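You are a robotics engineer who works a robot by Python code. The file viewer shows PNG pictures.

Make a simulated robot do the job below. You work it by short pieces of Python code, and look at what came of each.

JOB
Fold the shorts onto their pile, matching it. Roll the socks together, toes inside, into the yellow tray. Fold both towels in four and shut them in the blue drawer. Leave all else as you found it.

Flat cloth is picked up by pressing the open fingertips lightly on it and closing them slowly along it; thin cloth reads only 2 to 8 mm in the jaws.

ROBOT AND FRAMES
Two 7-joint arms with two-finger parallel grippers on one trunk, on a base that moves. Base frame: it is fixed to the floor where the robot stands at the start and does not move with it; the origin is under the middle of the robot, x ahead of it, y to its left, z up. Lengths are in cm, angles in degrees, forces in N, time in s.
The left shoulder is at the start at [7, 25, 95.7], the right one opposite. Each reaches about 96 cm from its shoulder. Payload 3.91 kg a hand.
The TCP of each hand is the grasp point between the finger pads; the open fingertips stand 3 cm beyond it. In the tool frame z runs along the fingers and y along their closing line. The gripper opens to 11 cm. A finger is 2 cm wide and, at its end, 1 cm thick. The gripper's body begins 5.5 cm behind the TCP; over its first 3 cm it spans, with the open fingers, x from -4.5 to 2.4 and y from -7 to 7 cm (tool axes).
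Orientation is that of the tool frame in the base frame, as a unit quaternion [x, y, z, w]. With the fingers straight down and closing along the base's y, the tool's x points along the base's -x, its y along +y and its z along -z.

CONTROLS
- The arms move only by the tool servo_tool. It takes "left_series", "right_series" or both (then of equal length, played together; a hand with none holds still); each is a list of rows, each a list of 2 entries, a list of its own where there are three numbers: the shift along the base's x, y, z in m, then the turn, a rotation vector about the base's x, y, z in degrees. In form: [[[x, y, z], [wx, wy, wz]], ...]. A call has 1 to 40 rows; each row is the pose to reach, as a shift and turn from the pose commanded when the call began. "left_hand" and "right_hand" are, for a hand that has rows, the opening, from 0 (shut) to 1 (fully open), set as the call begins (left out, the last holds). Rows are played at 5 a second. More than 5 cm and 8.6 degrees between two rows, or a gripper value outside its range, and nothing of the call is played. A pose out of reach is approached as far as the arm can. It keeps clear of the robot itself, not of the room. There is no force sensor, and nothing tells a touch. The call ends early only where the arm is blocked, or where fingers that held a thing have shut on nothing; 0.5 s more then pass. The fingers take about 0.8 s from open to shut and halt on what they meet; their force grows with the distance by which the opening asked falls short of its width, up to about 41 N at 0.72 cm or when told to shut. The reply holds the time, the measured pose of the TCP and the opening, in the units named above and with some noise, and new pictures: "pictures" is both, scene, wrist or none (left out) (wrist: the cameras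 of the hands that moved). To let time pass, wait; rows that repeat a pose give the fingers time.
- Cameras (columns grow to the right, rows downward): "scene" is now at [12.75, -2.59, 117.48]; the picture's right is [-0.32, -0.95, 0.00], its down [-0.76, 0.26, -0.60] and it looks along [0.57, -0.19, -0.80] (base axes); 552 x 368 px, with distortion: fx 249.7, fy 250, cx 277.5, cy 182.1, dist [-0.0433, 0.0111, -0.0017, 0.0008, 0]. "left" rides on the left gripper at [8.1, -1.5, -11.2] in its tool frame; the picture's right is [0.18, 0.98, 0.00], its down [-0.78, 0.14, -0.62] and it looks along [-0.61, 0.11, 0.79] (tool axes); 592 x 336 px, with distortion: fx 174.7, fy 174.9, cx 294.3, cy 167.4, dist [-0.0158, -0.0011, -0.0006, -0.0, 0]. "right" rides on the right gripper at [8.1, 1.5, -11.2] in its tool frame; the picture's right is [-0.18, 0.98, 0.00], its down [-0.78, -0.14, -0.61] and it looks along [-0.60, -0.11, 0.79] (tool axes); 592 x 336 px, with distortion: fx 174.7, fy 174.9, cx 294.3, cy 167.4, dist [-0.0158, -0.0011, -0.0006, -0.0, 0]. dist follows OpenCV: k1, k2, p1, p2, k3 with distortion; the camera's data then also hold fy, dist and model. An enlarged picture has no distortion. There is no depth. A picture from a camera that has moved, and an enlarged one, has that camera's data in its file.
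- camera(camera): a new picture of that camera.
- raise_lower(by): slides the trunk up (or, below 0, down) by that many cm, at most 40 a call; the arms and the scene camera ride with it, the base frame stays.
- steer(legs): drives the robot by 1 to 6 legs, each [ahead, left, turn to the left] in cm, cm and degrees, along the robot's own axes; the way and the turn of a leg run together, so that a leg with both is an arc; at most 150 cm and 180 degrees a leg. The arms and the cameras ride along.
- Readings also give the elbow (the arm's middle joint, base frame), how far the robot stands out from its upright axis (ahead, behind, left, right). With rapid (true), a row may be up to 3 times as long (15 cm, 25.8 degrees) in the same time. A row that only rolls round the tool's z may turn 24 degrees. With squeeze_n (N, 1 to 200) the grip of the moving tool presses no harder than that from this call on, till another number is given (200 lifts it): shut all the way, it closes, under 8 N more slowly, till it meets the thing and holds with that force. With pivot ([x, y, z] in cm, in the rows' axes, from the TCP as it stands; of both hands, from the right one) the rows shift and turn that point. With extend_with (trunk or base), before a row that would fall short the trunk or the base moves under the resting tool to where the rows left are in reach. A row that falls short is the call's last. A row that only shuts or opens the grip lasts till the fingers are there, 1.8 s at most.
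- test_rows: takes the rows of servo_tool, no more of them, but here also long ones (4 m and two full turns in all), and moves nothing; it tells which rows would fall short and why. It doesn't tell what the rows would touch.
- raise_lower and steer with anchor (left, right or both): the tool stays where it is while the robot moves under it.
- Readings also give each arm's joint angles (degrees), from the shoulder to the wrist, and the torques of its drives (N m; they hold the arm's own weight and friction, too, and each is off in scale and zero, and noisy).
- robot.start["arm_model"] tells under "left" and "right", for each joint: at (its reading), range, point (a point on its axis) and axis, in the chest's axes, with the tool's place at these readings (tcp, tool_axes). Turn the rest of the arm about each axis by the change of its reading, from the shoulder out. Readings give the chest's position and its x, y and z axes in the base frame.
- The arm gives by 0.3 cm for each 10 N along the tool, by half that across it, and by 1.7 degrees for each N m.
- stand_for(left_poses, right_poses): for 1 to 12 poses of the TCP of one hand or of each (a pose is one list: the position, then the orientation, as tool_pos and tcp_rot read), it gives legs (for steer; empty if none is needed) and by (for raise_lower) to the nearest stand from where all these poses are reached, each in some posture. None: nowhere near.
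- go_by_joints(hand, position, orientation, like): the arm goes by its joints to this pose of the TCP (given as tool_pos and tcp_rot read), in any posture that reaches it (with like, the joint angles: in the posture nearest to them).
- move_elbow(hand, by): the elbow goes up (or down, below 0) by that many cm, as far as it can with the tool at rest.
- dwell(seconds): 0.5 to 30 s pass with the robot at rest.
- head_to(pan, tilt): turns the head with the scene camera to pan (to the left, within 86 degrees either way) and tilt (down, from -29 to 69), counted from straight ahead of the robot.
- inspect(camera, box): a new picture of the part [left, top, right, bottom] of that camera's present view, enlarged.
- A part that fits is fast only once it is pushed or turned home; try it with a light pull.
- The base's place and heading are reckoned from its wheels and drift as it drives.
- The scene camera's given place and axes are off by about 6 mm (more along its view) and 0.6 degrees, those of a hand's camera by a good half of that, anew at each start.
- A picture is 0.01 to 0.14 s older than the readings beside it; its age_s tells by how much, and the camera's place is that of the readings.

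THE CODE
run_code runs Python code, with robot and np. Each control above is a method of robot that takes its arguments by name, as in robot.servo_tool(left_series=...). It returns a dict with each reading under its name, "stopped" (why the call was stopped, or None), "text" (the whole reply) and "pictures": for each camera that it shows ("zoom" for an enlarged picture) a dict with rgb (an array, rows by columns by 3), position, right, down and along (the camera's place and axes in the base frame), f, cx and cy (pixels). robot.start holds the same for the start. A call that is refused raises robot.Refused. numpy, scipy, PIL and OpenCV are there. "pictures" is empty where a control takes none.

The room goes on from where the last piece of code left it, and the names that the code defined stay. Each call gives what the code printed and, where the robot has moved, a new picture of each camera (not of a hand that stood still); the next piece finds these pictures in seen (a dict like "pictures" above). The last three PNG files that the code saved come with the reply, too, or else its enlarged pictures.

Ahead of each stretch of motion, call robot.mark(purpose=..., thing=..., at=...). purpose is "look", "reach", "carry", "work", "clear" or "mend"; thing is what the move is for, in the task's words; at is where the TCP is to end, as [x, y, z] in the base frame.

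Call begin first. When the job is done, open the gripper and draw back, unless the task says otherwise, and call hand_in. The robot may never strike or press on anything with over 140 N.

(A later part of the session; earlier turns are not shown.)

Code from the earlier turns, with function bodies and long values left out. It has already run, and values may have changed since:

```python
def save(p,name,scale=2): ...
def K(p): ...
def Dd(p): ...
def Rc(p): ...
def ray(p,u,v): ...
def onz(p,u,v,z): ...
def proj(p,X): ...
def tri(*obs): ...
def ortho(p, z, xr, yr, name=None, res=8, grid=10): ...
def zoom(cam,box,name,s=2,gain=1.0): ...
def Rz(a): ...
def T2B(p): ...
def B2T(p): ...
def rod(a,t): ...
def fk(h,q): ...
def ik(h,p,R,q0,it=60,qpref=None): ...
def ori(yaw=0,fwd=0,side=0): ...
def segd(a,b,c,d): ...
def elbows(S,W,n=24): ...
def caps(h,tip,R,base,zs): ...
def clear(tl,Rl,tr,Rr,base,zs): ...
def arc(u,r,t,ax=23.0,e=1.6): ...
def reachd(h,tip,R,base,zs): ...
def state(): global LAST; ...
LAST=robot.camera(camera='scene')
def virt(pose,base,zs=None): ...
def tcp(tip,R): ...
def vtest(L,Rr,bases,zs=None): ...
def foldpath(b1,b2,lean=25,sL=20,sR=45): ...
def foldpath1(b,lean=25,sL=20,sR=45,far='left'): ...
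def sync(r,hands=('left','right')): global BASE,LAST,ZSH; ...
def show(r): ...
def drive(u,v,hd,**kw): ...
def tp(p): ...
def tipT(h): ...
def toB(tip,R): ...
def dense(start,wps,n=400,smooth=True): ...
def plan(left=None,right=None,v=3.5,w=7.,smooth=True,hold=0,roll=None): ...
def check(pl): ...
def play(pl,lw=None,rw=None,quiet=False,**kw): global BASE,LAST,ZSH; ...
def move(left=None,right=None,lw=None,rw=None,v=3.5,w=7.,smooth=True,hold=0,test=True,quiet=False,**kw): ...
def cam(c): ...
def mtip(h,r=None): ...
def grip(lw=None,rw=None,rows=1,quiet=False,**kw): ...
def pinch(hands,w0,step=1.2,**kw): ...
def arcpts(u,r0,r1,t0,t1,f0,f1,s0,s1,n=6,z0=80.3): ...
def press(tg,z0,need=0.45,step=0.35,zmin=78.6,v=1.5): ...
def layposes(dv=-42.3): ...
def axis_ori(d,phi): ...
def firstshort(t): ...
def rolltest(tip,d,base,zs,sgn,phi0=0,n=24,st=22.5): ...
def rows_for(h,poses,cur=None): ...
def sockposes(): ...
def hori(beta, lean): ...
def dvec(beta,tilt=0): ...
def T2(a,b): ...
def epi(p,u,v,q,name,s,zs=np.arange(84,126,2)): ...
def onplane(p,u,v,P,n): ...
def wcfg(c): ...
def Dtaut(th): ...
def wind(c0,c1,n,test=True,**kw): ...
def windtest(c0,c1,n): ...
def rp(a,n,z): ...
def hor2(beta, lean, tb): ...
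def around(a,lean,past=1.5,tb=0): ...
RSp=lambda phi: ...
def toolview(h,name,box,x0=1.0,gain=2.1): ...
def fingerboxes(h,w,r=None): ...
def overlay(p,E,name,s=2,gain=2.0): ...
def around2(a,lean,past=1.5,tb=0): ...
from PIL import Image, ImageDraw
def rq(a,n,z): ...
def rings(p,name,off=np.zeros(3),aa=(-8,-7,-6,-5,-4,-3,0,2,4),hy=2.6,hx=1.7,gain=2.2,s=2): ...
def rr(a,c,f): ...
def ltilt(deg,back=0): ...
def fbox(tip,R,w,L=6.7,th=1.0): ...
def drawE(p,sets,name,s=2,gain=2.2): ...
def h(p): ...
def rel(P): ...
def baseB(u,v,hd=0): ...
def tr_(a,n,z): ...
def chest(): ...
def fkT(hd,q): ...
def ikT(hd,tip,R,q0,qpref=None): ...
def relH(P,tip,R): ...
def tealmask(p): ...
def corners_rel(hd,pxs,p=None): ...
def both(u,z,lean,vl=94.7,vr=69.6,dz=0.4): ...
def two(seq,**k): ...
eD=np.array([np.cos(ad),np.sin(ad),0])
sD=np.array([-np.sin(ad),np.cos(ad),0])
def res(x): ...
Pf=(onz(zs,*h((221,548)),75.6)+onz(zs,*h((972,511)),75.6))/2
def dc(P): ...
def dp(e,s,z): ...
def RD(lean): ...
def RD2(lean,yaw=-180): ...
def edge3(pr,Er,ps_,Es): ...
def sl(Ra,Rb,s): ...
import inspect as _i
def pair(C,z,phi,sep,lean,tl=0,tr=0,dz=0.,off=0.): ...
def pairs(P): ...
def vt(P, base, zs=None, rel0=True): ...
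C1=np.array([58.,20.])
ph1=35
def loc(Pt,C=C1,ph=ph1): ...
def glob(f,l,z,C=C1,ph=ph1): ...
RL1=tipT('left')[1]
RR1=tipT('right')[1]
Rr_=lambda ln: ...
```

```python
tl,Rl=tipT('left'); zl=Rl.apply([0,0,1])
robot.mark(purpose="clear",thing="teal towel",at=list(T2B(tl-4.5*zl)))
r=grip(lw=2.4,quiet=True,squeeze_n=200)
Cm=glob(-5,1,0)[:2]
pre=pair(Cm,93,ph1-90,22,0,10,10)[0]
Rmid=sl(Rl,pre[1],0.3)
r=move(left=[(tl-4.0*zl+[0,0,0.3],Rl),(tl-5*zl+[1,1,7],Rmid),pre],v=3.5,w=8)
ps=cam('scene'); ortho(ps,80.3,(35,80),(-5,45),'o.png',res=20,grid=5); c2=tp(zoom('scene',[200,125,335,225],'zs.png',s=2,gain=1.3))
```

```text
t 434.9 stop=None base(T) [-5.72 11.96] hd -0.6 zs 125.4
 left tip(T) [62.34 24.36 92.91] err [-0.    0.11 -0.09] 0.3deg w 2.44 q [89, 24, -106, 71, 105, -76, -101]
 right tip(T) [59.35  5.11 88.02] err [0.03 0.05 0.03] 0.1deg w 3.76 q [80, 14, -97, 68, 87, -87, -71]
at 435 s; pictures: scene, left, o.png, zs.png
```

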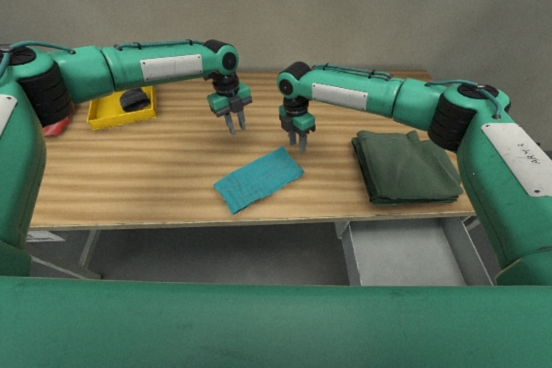

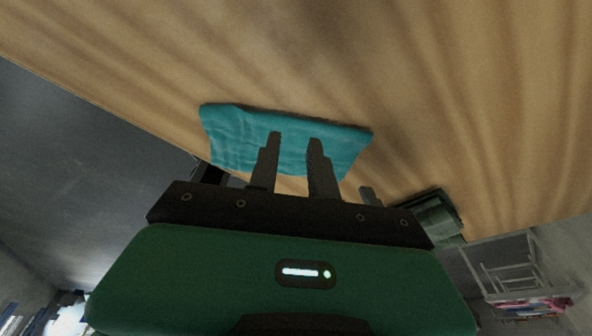

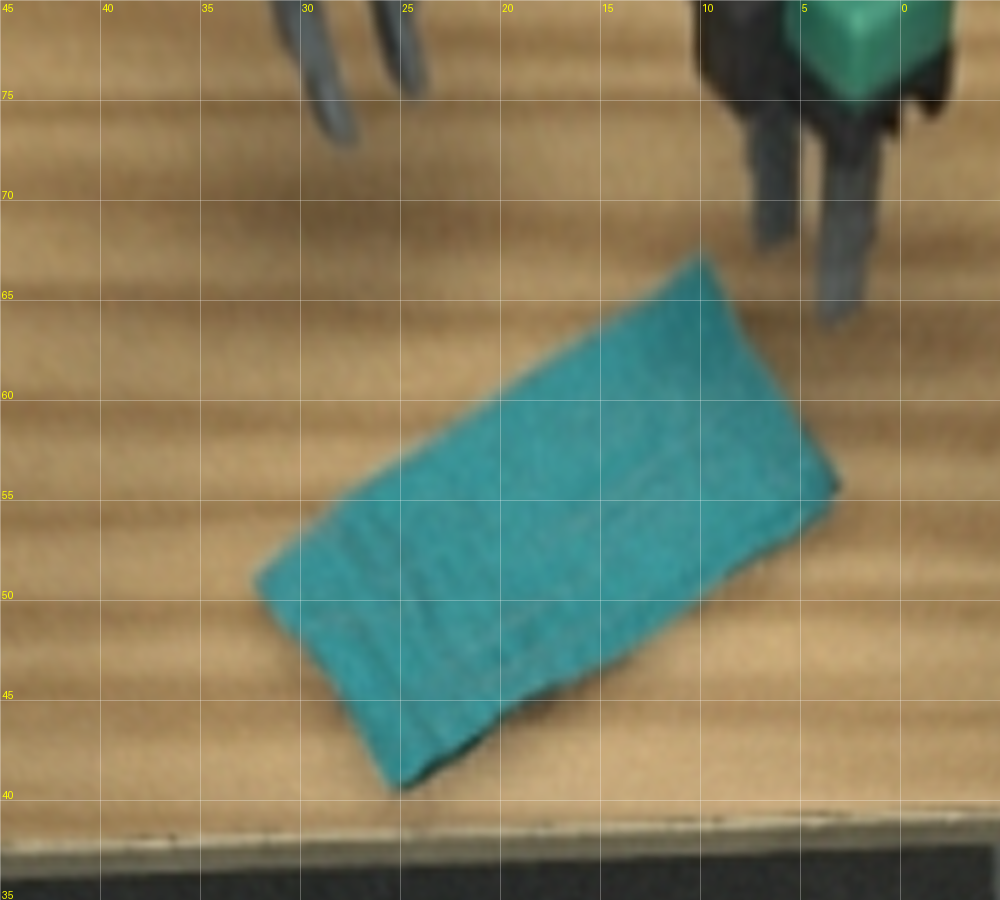

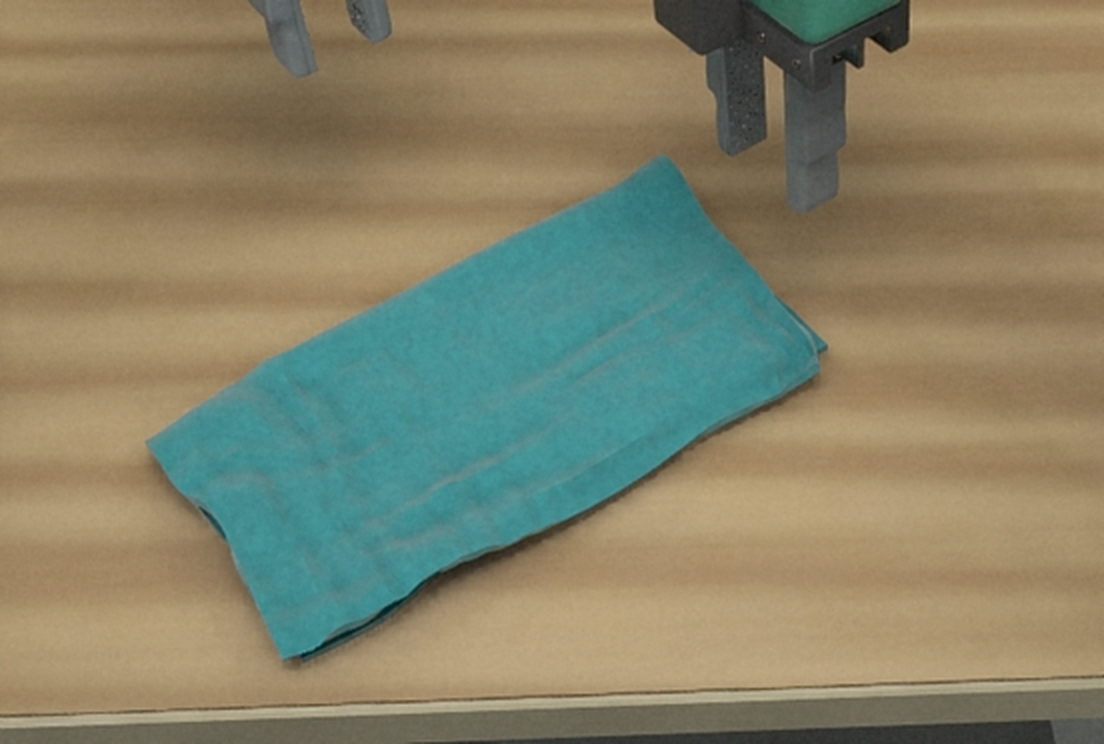

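```python
bl=tp(zoom('left',[185,85,395,205],'zl.png',s=1.8,gain=1.5)); ar=tp(zoom('right',[205,85,365,200],'zr.png',s=1.8,gain=1.3))
im=Image.open('zs.png').convert('RGB'); d=ImageDraw.Draw(im)
for hd,w in (('left',2.44),('right',3.76)):
    t=mtip(hd); R=tipT(hd)[1]
    for sy in (-1,1):
        q=[t+R.apply([sx,sy*(w/2+k),0]) for sx,k in ((-1,0),(1,0),(1,1),(-1,1),(-1,0))]
        d.line([tuple(2*x) for x in proj(c2,np.array(q))],fill='red')
im.save('zs.png')
S={'tubeR':(662,155),'tubeL':(146,442),'openL':(290,660),'openRb':(828,348),'openRt':(818,373),'midopen':(590,512),'midtube':(430,278)}
for k_,px in S.items(): print(k_,np.round(onz(c2,px[0]/2,px[1]/2,80.7 if 'tube' in k_ else 80.1),2))
```

```text
tubeR [66.76  9.93 80.7 ]
tubeL [50.6  32.21 80.7 ]
openL [40.56 25.2  80.1 ]
openRb [55.82  2.71 80.1 ]
openRt [54.46  3.24 80.1 ]
midopen [47.37 13.26 80.1 ]
midtube [59.41 20.56 80.7 ]
at 435 s; pictures: zl.png, zr.png, zs.png
```

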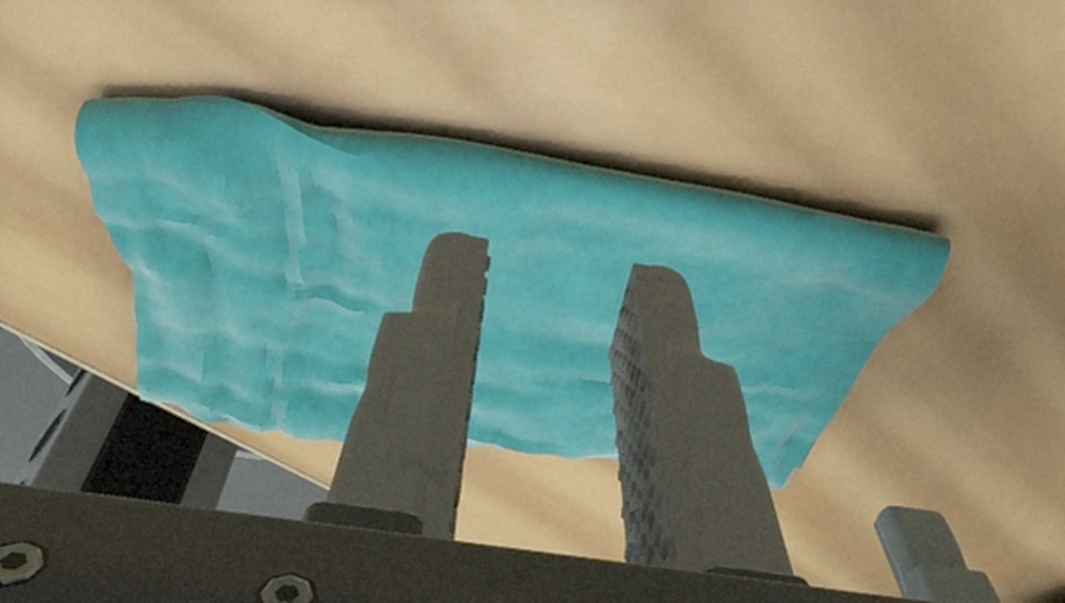

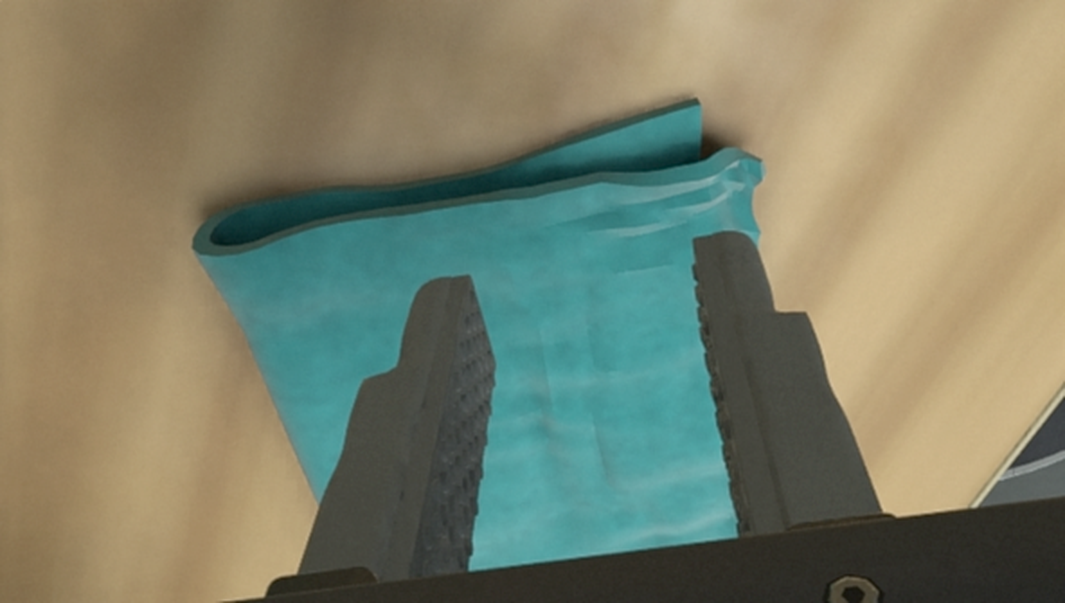

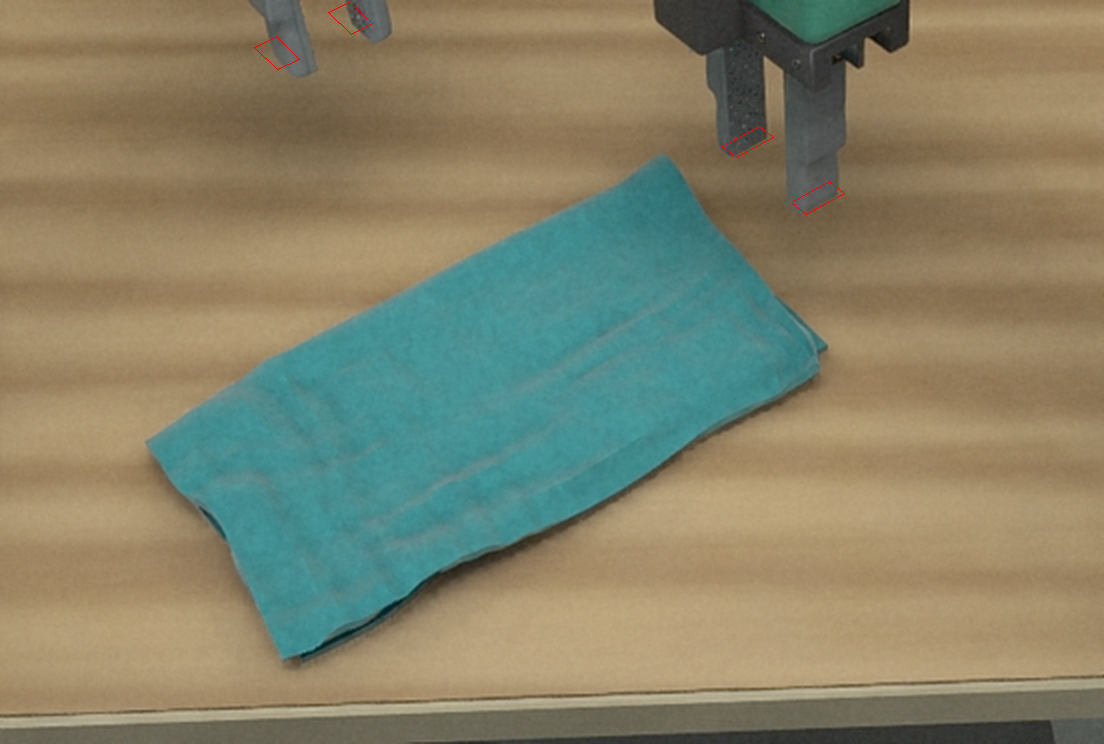

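```python
k=1/1.8
for n,px,z in (('tubeR',(949,245),81.0),('tubeL',(76,135),81.0),('openL',(138,400),80.5),('openRt',(780,488),80.5),('midtube',(560,165),80.4)): print('L',n,np.round(onz(bl,px[0]*k,px[1]*k,z),2))
for n,px,z in (('tubeR',(193,243),80.6),('openRb',(698,100),79.9),('openRt',(762,165),80.1)): print('R',n,np.round(onz(ar,px[0]*k,px[1]*k,z),2))
tR,tL,oL,oR=np.array([66.76,9.93]),np.array([50.6,32.21]),np.array([40.56,25.2]),np.array([55.1,2.95])
ax=((tR-tL)+(oR-oL))/2; print('axis',np.degrees(np.arctan2(ax[1],ax[0])),np.linalg.norm(tR-tL),np.linalg.norm(oR-oL))
print((tR+tL)/2,(oR+oL)/2)
# drawer lay-down test
def dpair(e,s,z,lean,sep=10.0,tl=8,tr=8,dz=0.3):
    c=dp(e,s,z); return pair(c[:2],z,1.7,sep,lean,tl,tr,dz)
for base in [(-22,-33,1.7),(-20,-30,0),(-17,-25,0),(-22,-20,0)]:
  for s,tl,tr in ((-8,15,2),(8,2,15)):
    P=[dpair(e,s,z,ln,10,tl,tr) for e,z,ln in [(21,96,15),(21,78,25),(25.5,73,45),(22,68,38),(16.5,62.3,30)]]
    print(base,s,vt(P,base)[:420])
```

```text
L tubeR [66.34  9.78 81.  ]
L tubeL [48.62 32.5  81.  ]
L openL [37.55 25.33 80.5 ]
L openRt [54.14  1.59 80.5 ]
L midtube [58.65 20.9  80.4 ]
R tubeR [66.2   9.86 80.6 ]
R openRb [55.89  2.36 79.9 ]
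R openRt [53.55  3.14 80.1 ]
axis -55.41673251766905 27.5235172171 26.579580508352645
[58.68 21.07] [47.83 14.07]
(-22, -33, 1.7) -8 every row is in reach
(-22, -33, 1.7) 8 every row is in reach
(-20, -30, 0) -8 every row is in reach
(-20, -30, 0) 8 every row is in reach
(-17, -25, 0) -8 every row is in reach
(-17, -25, 0) 8 every row is in reach
(-22, -20, 0) -8 every row is in reach
(-22, -20, 0) 8 every row is in reach
at 435 s; pictures: scene
```

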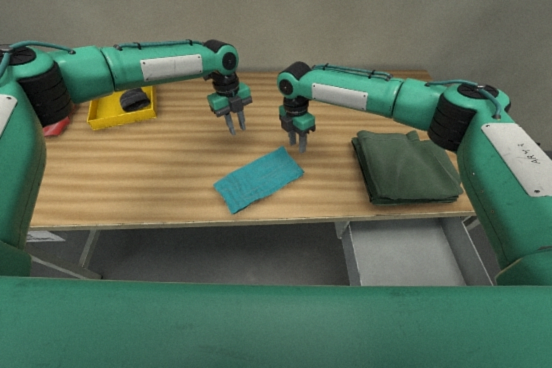

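```python
ph2=-55.4; f2=Rz(ph2).apply([1,0,0])[:2]; l2=Rz(ph2).apply([0,1,0])[:2]
Mid=((tR+tL)/2+(oR+oL)/2)/2
fm=Mid@f2+0.45
gL=fm*f2+(60.2-1.85)*l2; gR=fm*f2+(46.5+2.3)*l2
print(gL,gR,np.linalg.norm(gL-gR))
(_,RgL),(_,RgR)=pair(Mid,0,ph2,0,0,8,8)
cL=np.array([0,0.55]); cR=np.array([0,-0.15])
robot.mark(purpose="reach",thing="teal towel",at=list(T2B([*gL,80.6])))
tr_,Rr0=tipT('right')
r=move(left=[([*(gL+cL+3*l2),89],RgL),([*(gL+cL+0.5*l2),85],RgL),([*(gL+cL),82.3],RgL)],
       right=[([53,6.5,89],sl(Rr0,RgR,0.6)),([*(gR+cR-1*l2),86],RgR),([*(gR+cR),82.0],RgR)],lw=4.4,rw=4.4,v=3.5,w=8)
def fdraw(pic,name,s,hands=('left','right')):
    im=Image.open(name).convert('RGB'); d=ImageDraw.Draw(im)
    for hd in hands:
        w=LAST[hd+'_gripper_width']; t=mtip(hd); R=tipT(hd)[1]
        for sy in (-1,1):
            q=[t+R.apply([sx,sy*(w/2+k),0]) for sx,k in ((-1,0),(1,0),(1,1),(-1,1),(-1,0))]
            d.line([tuple(s*x) for x in proj(pic,np.array(q))],fill='red')
    im.save(name)
c2=tp(zoom('scene',[200,125,335,225],'zs.png',s=2,gain=1.3)); fdraw(c2,'zs.png',2)
bl=tp(zoom('left',[165,75,425,205],'zl.png',s=1.8,gain=1.4)); ar=tp(zoom('right',[165,75,425,205],'zr.png',s=1.8,gain=1.3))
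```

```text
[57.24 19.78] [49.38 14.35] 9.550000000000002
t 438.2 stop=None base(T) [-5.72 11.96] hd -0.6 zs 125.3
 left tip(T) [57.24 20.36 82.25] err [ 0.01  0.04 -0.05] 0.3deg w 4.44 q [82, 21, -110, 75, 97, -66, -92]
 right tip(T) [49.43 14.25 82.03] err [0.06 0.05 0.03] 0.3deg w 4.36 q [70, 16, -97, 92, 64, -73, 45]
at 438 s; pictures: scene, right, left, zs.png, zl.png, zr.png
```

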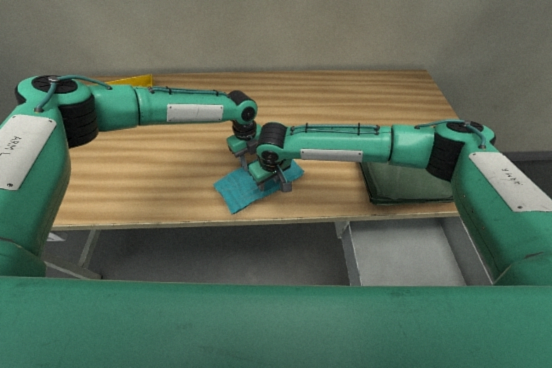

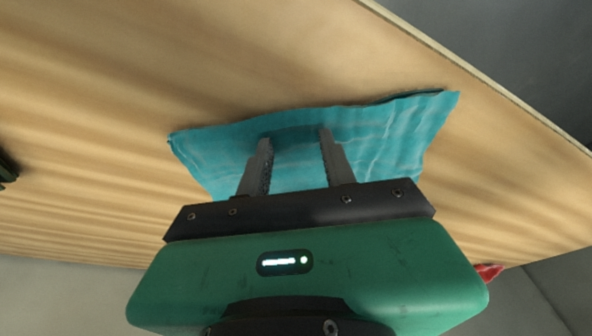

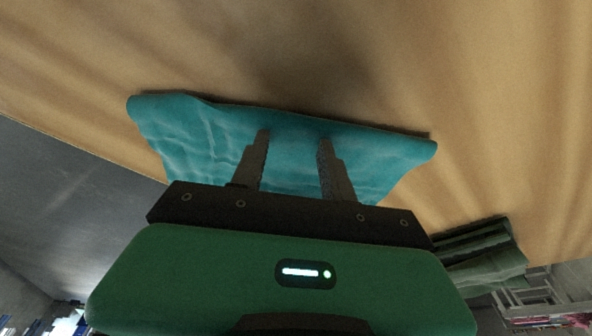

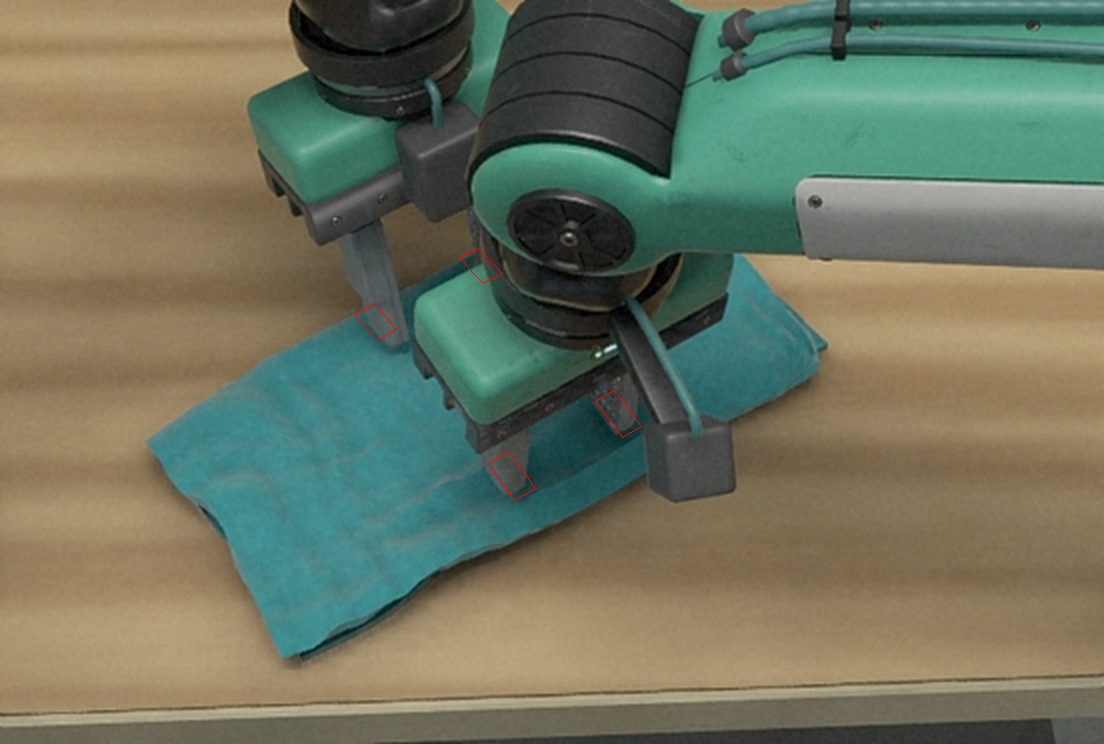

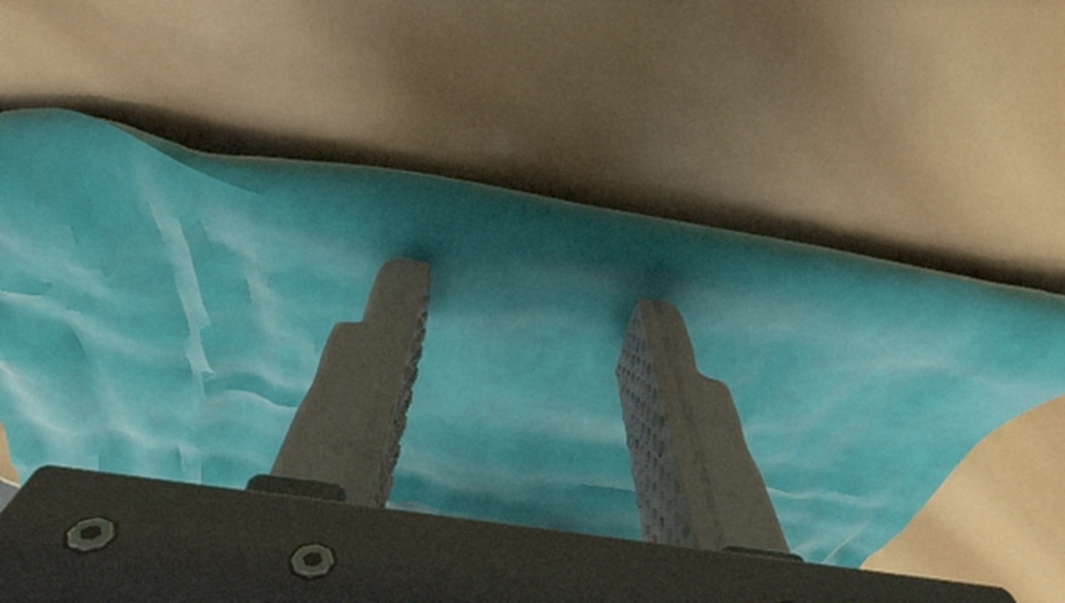

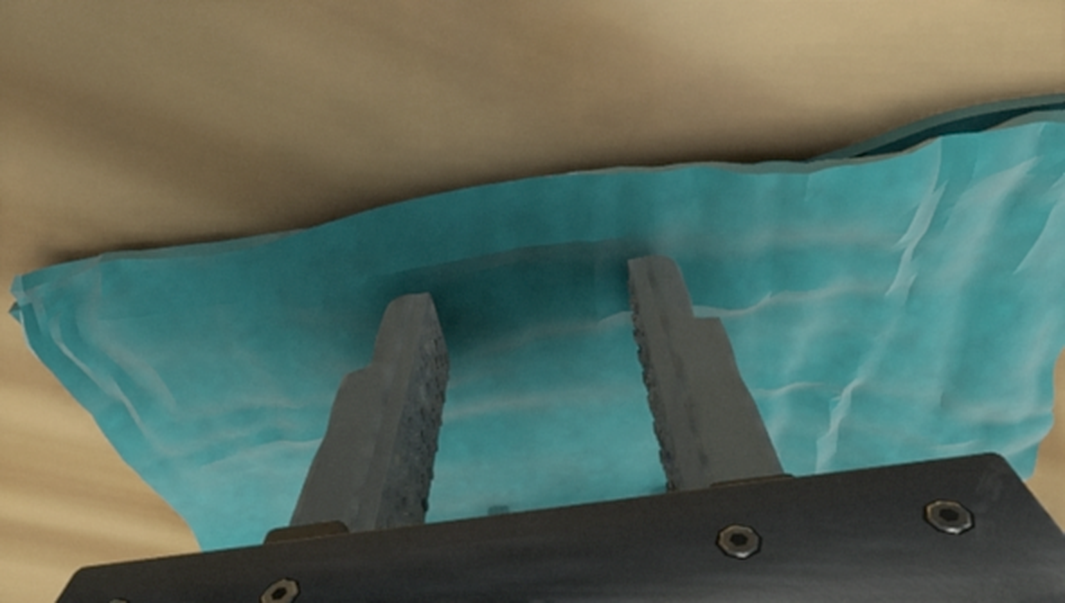

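```python
pL=tp(seen['left']); pR=tp(seen['right'])
def fl(P): return np.round([P[:2]@f2,P[:2]@l2],2)
print('left tip',fl(mtip('left')),'ends',fl(onz(pL,126.5,103,81.2)),fl(onz(pL,437.5,146,81.2)),'edge',fl(onz(bl,560*k,197*k,80.6)))
print('right tip',fl(mtip('right')),'ends',fl(onz(pR,167.5,141,80.1)),fl(onz(pR,460.5,91,80.1)),'edge',fl(onz(ar,510*k,180*k,80.0)),'crease',fl(onz(ar,520*k,247*k,80.2)))
print('scene',[fl(np.r_[x,0]) for x in (tL,tR,oL,oR)])
```

```text
left tip [15.75 58.68] ends [ 0.72 59.34] [30.07 60.42] edge [15.97 60.86]
right tip [16.34 48.78] ends [29.29 47.26] [ 1.29 47.35] edge [16.28 46.37] crease [16.36 48.  ]
scene [array([ 2.22, 59.94]), array([29.74, 60.59]), array([ 2.29, 47.7 ]), array([28.86, 47.03])]
at 438 s; pictures: none, as the robot has not moved
```

```python
pLg=gL+cL+0.2*f2+0.1*l2; pRg=gR+cR-0.35*f2+0.35*l2
r=press({'left':(*pLg,RgL),'right':(*pRg,RgR)},{'left':80.55,'right':80.1})
r=grip(lw=0,rw=0,squeeze_n=7.5,quiet=True); print(r['left_gripper_width'],r['right_gripper_width'])
r=grip(lw=0,rw=0,squeeze_n=26)
bl=tp(zoom('left',[165,75,425,205],'zl.png',s=1.8,gain=1.4)); ar=tp(zoom('right',[165,75,425,205],'zr.png',s=1.8,gain=1.3))
```

```text
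left cmd 80.55 at 80.94 lag 0.39 [21.05, -1.69, 5.39, -0.13]
right cmd 80.10 at 80.35 lag 0.25 [23.15, -0.42, 6.84, 2.74]
left cmd 80.37 at 80.93 lag 0.56 [19.29, -1.9, 4.52, -0.52]
right cmd 79.75 at 80.30 lag 0.55 [20.26, -0.16, 5.84, 1.98]
1.84 1.32
t 443.3 stop=None base(T) [-5.72 11.96] hd -0.6 zs 125.3
 left tip(T) [57.49 20.19 80.97] err [ 0.04 -0.02  0.6 ] 0.3deg w 1.12 q [80, 20, -110, 73, 96, -66, -93]
 right tip(T) [49.5  14.89 80.3 ] err [0.02 0.2  0.55] 0.2deg w 0.96 q [68, 15, -97, 90, 63, -72, 45]
at 443 s; pictures: scene, right, left, zl.png, zr.png
```

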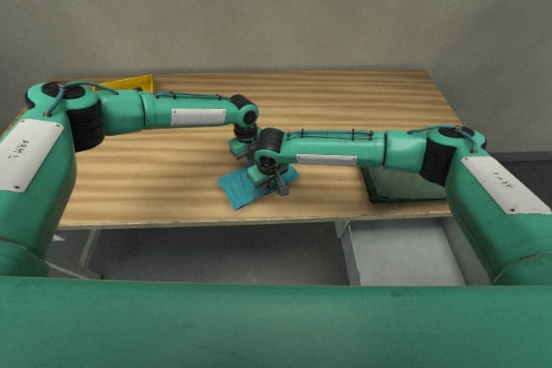

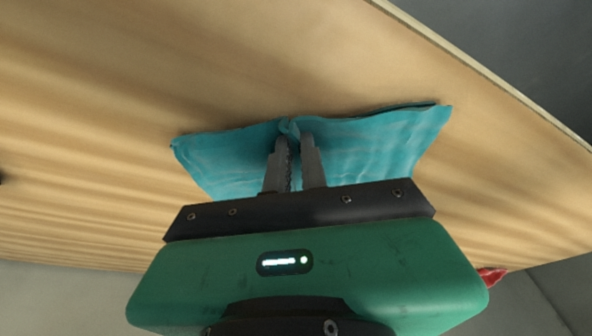

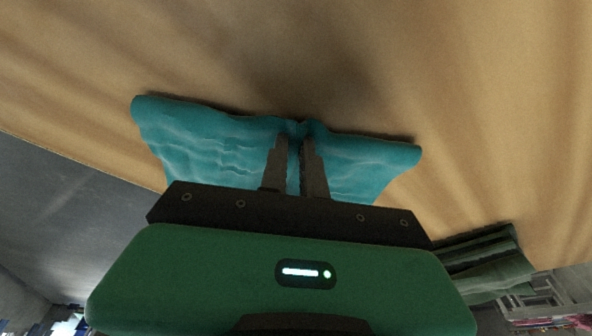

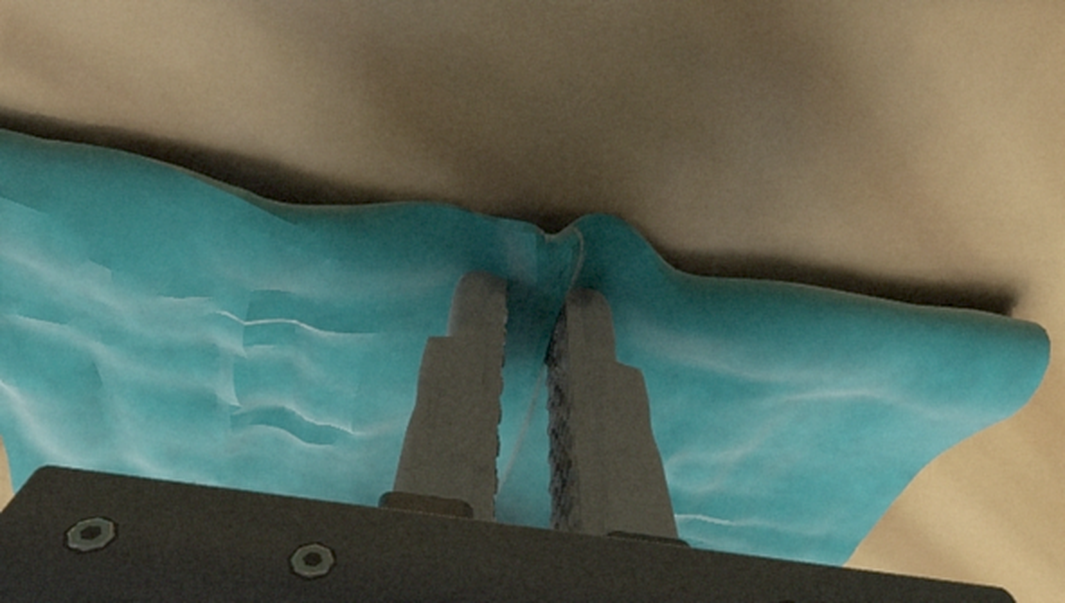

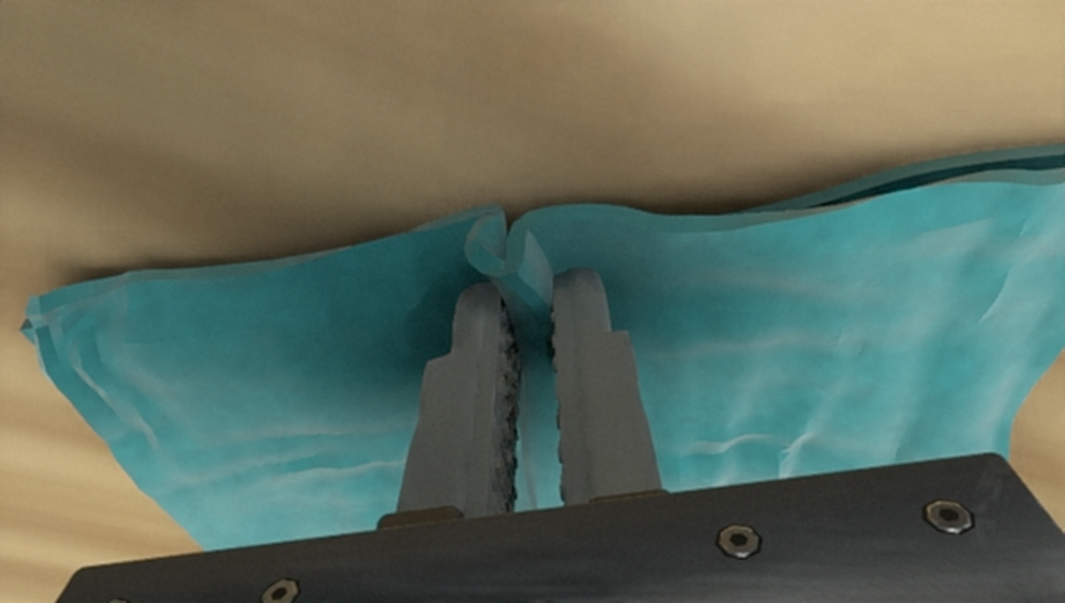

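```python
tl_,tr_=mtip('left'),mtip('right'); Cg=(tl_[:2]+tr_[:2])/2; SEP=9.6
robot.mark(purpose="work",thing="teal towel",at=list(T2B([47,12,104])))
P=[pair(Cg,86,-56,SEP,0,8,8,0.6),pair(Cg,95,-56,SEP,0,8,8,0.6),pair((51,14),100,-30,SEP,4,8,8,0.55),pair((48,7),103.5,-0.6,SEP,8,8,8,0.5)]
r=move(**pairs(P),v=2.4,w=6)
bl=tp(zoom('left',[205,45,385,205],'zl.png',s=1.6,gain=1.4)); ar=tp(zoom('right',[205,45,385,205],'zr.png',s=1.6,gain=1.3)); c2=tp(zoom('scene',[220,90,370,200],'zs.png',s=2,gain=1.3))
```

```text
t 447.7 stop=None base(T) [-5.72 11.96] hd -0.6 zs 125.3
 left tip(T) [ 48.09  11.86 103.92] err [ 0.04  0.06 -0.08] 0.2deg w 0.64 q [105, 23, -107, 108, 93, -67, -6]
 right tip(T) [ 47.95   2.22 103.56] err [0.01 0.02 0.06] 0.3deg w 0.88 q [87, 38, -86, 114, 83, -83, -13]
at 448 s; pictures: scene, right, left, zl.png, zr.png, zs.png
```

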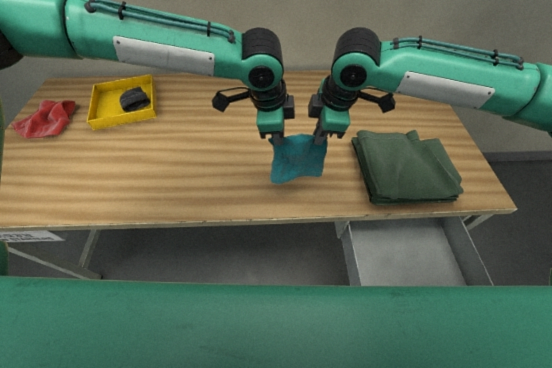

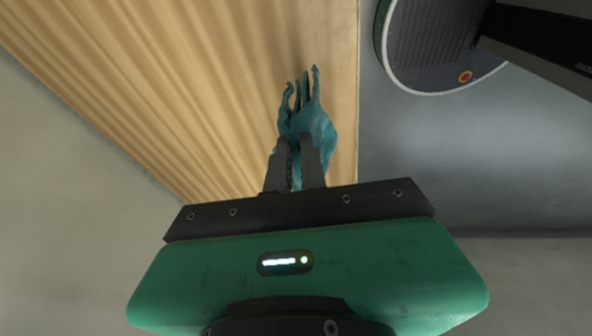

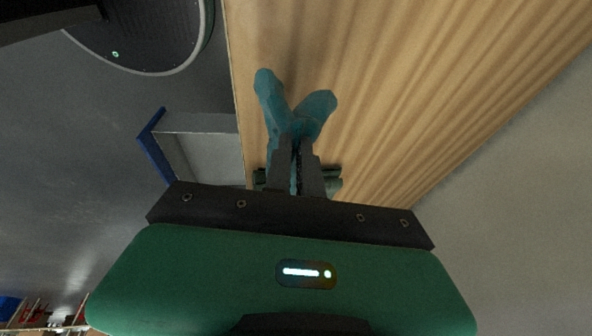

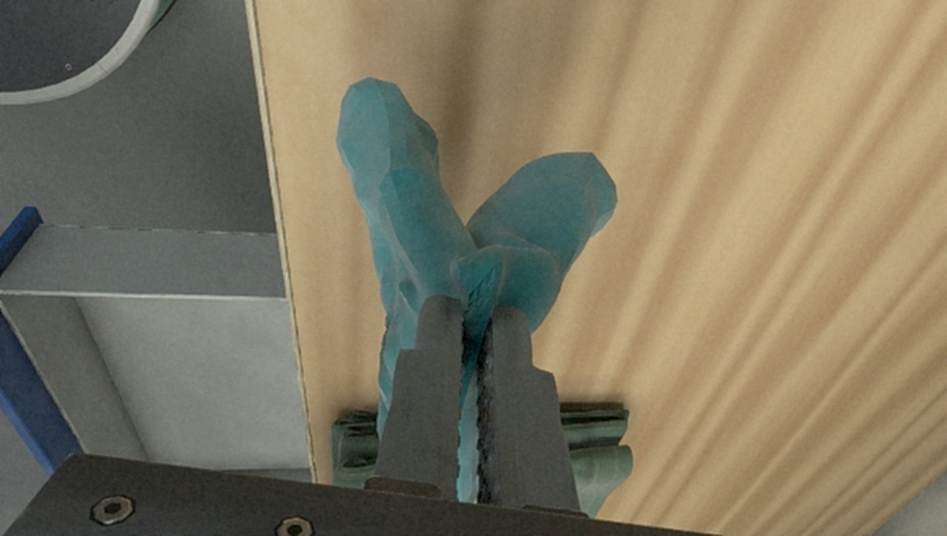

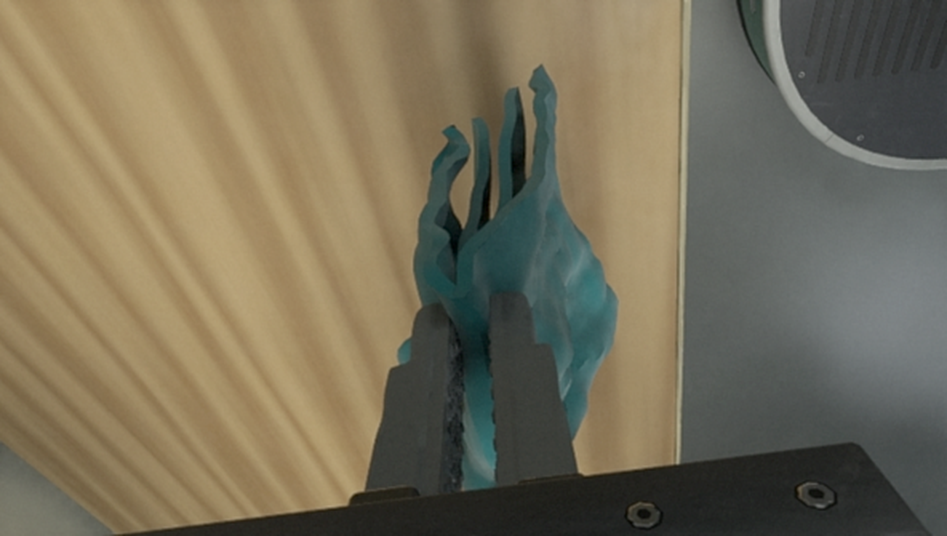

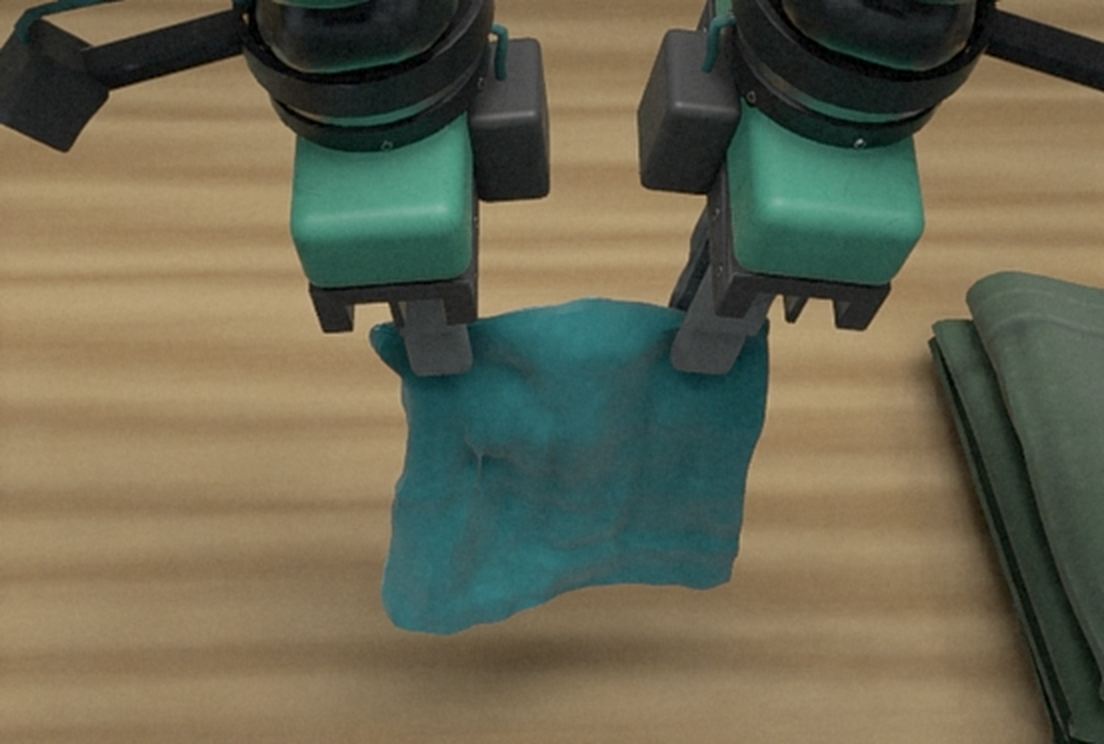

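```python
robot.mark(purpose="carry",thing="teal towel",at=list(T2B([33,-40,103])))
r=drive(-21,-31,-0.6)
ps=cam('scene'); ortho(ps,79.6,(10,60),(-70,0),'o.png',res=14,grid=5); c2=tp(zoom('scene',[150,130,420,300],'zs.png',s=2,gain=1.3))
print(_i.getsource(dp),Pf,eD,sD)
```

```text
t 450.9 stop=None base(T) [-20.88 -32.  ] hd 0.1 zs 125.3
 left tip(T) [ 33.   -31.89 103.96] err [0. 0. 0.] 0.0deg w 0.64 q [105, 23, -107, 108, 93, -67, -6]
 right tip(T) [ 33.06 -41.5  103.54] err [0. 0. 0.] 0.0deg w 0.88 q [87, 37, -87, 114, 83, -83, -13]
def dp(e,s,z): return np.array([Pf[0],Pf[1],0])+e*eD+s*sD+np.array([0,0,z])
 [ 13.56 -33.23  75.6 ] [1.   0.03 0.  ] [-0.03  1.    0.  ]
at 451 s; pictures: scene, right, left, o.png, zs.png
```

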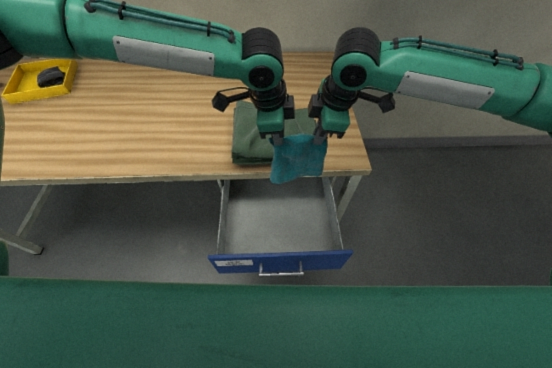

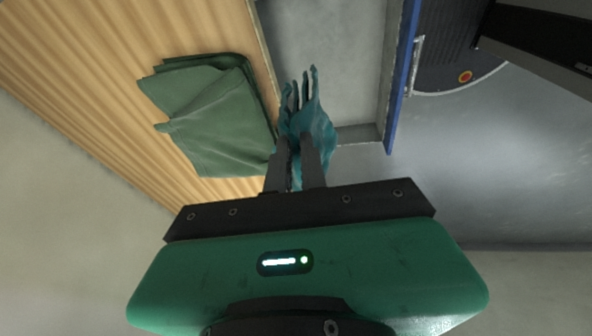

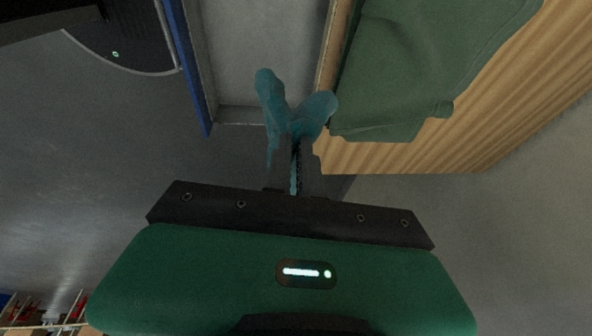

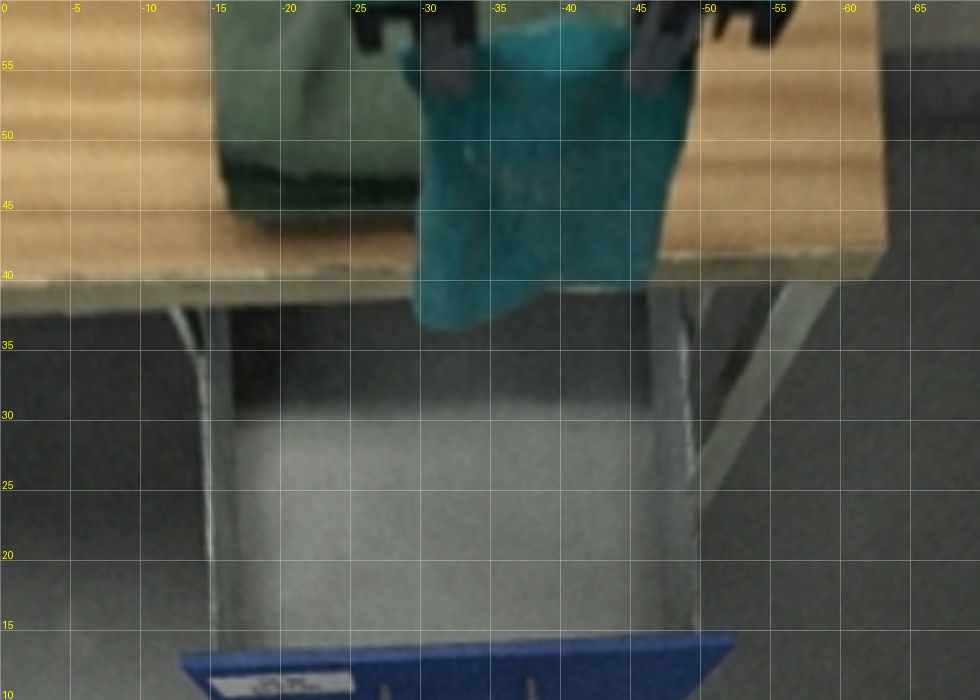

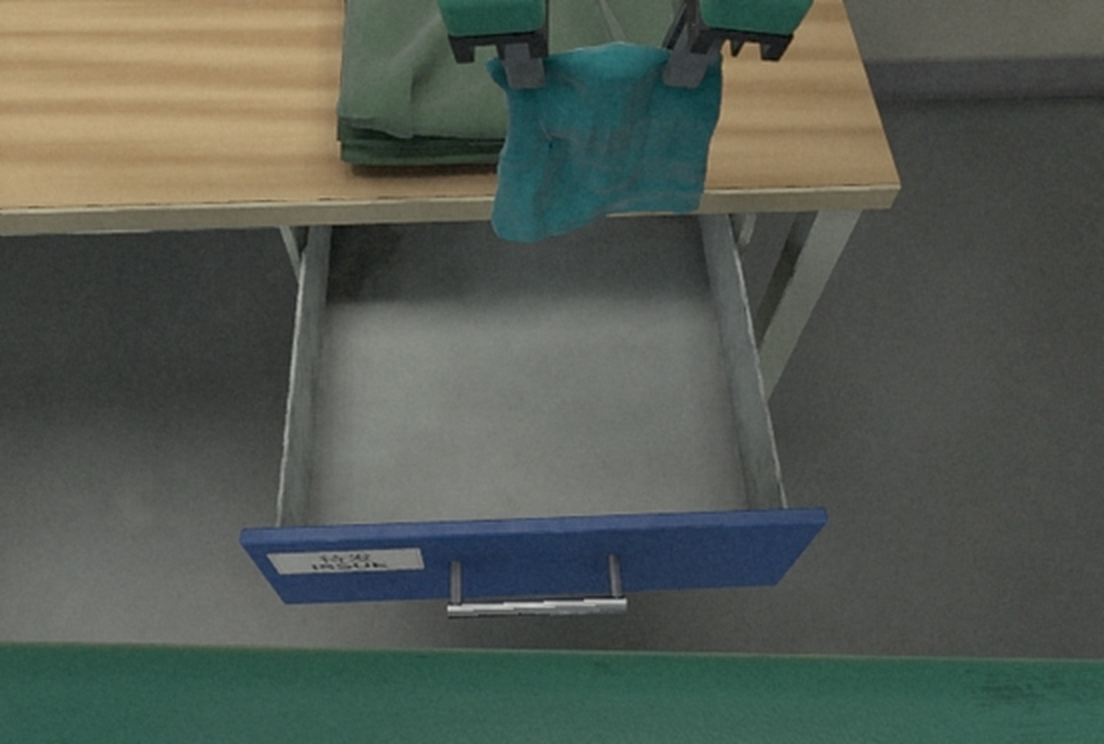

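```python
A_,B_=onz(c2,240/2,541/2,75.7),onz(c2,827/2,519/2,75.7); Ai,Bi=onz(c2,244/2,530/2,75.7),onz(c2,824/2,508/2,75.7)
E1,E2=onz(c2,0,209/2,79.6),onz(c2,900/2,186/2,79.6)
print(A_,B_,Ai,Bi,E1,E2)
def setD(A_,B_):
    global Pf,eD,sD,aD
    Pf=(A_+B_)/2; sD=(A_-B_)/np.linalg.norm(A_-B_); eD=np.array([sD[1],-sD[0],0]); aD=np.degrees(np.arctan2(eD[1],eD[0]))
setD(A_,B_); es=lambda P:np.round([(P-Pf)@eD,(P-Pf)@sD,P[2]],2)
print(Pf,aD,es(Ai),es(Bi),es(E1),es(E2))
for px in [(280,520),(303,255),(785,505),(738,250)]: print('rim',es(onz(c2,px[0]/2,px[1]/2,70)))
def dpair(e,s,z,lean,sep=9.6,tl=8,tr=8,dz=0.5):
    c=dp(e,s,z); return pair(c[:2],z,aD,sep,lean,tl,tr,dz)
# hand model points (tool frame from the tip, z backwards negative)
def hand_pts(hd,w=1.0):
    P=[]
    for x in (-1,1):
        for y in (-1,1):
            P+=[[x,y*(w/2+1),0],[x*1.2,y*(w/2+1.8),-3],[x*1.2,y*(w/2+2.4),-8.5]]
            for zz in (-8.5,-10,-12,-14.5): P+=[[x*2.5,y*5.9,zz]]
    for zz in np.arange(-14.5,-30,-1.5):
        for a in np.radians(np.arange(0,360,30)): P.append([4.6*np.cos(a),4.6*np.sin(a),zz])
    cy=-1.5 if hd=='left' else 1.5
    for dx in (-2.3,2.3):
        for dy in (-2.2,2.2):
            for dz in (-3,1.4): P.append([8.1+dx,cy+dy,-14.2+dz])
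    return np.array(P)
def boxd(P,lo,hi): 
    d=np.maximum(np.maximum(np.array(lo)-P,P-np.array(hi)),0); return np.linalg.norm(d,axis=1).min()
def clear(pp,w=1.0):
    o={}
    for hd,(t,R) in zip(('left','right'),pp):
        Q=t+R.apply(hand_pts(hd,w)); Q=np.c_[(Q-Pf)@eD,(Q-Pf)@sD,Q[:,2]]
        o[hd]=[round(boxd(Q,*b),1) for b in (((0,-21,57),(1.6,21,75.9)),((26.8,-60,76),(90,60,79.8)),((0,19.3,57),(60,20.5,70.3)),((0,-20.5,57),(60,-19.3,70.3)))]
    return o
SEQD=[(19.5,88,12),(20,78.5,28),(25,74,46),(24.5,71.5,45),(21.5,67.5,38),(18.7,64.3,33),(16.8,62.2,30)]
for e,z,ln in SEQD: print(e,z,ln,clear(dpair(e,-7.5,z,ln)))
```

```text
[ 13.51 -11.98  75.7 ] [ 15.25 -53.88  75.7 ] [ 14.29 -12.13  75.7 ] [ 16.06 -53.8   75.7 ] [39.5  11.02 79.6 ] [ 42.13 -63.43  79.6 ]
[ 14.38 -32.93  75.7 ] 2.3807270027471112 [ 0.78 20.78 75.7 ] [  0.81 -20.92  75.7 ] [26.92 42.87 79.6 ] [ 26.46 -31.63  79.6 ]
rim [ 3.29 19.61 70.  ]
rim [27.7  19.87 70.  ]
rim [  2.99 -19.75  70.  ]
rim [ 26.75 -19.82  70.  ]
19.5 88 12 {'left': [np.float64(20.5), np.float64(10.6), np.float64(27.5), np.float64(23.8)], 'right': [np.float64(20.2), np.float64(10.2), np.float64(35.3), np.float64(18.3)]}
20 78.5 28 {'left': [np.float64(12.0), np.float64(5.4), np.float64(19.6), np.float64(17.6)], 'right': [np.float64(11.7), np.float64(5.4), np.float64(31.5), np.float64(9.5)]}
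25 74 46 {'left': [np.float64(9.8), np.float64(0.8), np.float64(13.6), np.float64(15.9)], 'right': [np.float64(9.6), np.float64(1.2), np.float64(30.7), np.float64(6.1)]}
24.5 71.5 45 {'left': [np.float64(8.6), np.float64(2.7), np.float64(12.2), np.float64(15.6)], 'right': [np.float64(8.5), np.float64(2.8), np.float64(30.5), np.float64(4.3)]}
21.5 67.5 38 {'left': [np.float64(6.2), np.float64(5.6), np.float64(10.8), np.float64(15.3)], 'right': [np.float64(5.9), np.float64(5.6), np.float64(30.3), np.float64(3.3)]}
18.7 64.3 33 {'left': [np.float64(3.7), np.float64(7.6), np.float64(10.1), np.float64(15.3)], 'right': [np.float64(3.4), np.float64(7.7), np.float64(29.8), np.float64(1.9)]}
16.8 62.2 30 {'left': [np.float64(2.0), np.float64(9.5), np.float64(9.9), np.float64(15.1)], 'right': [np.float64(1.8), np.float64(9.7), np.float64(29.5), np.float64(0.3)]}
at 451 s; pictures: none, as the robot has not moved
```

```python
SEQ1=[(18.5,91,9),(19,80,20),(22,75,36),(24.3,72.3,44)]
for e,z,ln in SEQ1: print(e,z,ln,{k_:[float(x) for x in v_] for k_,v_ in clear(dpair(e,-7.5,z,ln)).items()})
robot.mark(purpose="carry",thing="teal towel",at=list(T2B(dp(16.8,-7.5,62.2))))
r=move(**pairs([dpair(e,-7.5,z,ln) for e,z,ln in SEQ1]),v=2.6,w=6)
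bl=tp(zoom('left',[205,45,405,205],'zl.png',s=1.6,gain=1.8)); ar=tp(zoom('right',[185,45,385,205],'zr.png',s=1.6,gain=1.6)); c2=tp(zoom('scene',[215,160,375,280],'zs.png',s=2,gain=1.4))
```

```text
18.5 91 9 {'left': [21.7, 13.6, 29.6, 26.2], 'right': [21.3, 13.2, 36.9, 21.2]}
19 80 20 {'left': [13.6, 6.4, 21.9, 18.4], 'right': [13.3, 6.4, 32.0, 10.9]}
22 75 36 {'left': [10.4, 3.5, 15.7, 16.2], 'right': [10.1, 3.5, 30.9, 7.1]}
24.3 72.3 44 {'left': [8.9, 2.6, 12.7, 15.7], 'right': [8.7, 2.8, 30.6, 5.0]}
t 455.6 stop=None base(T) [-20.58 -32.16] hd 0.0 zs 125.3
 left tip(T) [ 38.79 -34.44  72.75] err [ 0.03  0.18 -0.05] 0.2deg w 0.56 q [70, 9, -124, 89, 14, -62, 32]
 right tip(T) [ 39.21 -44.02  72.26] err [ 0.05  0.18 -0.04] 0.3deg w 0.84 q [51, 36, -98, 98, 2, -51, 4]
at 456 s; pictures: scene, right, left, zl.png, zr.png, zs.png
```

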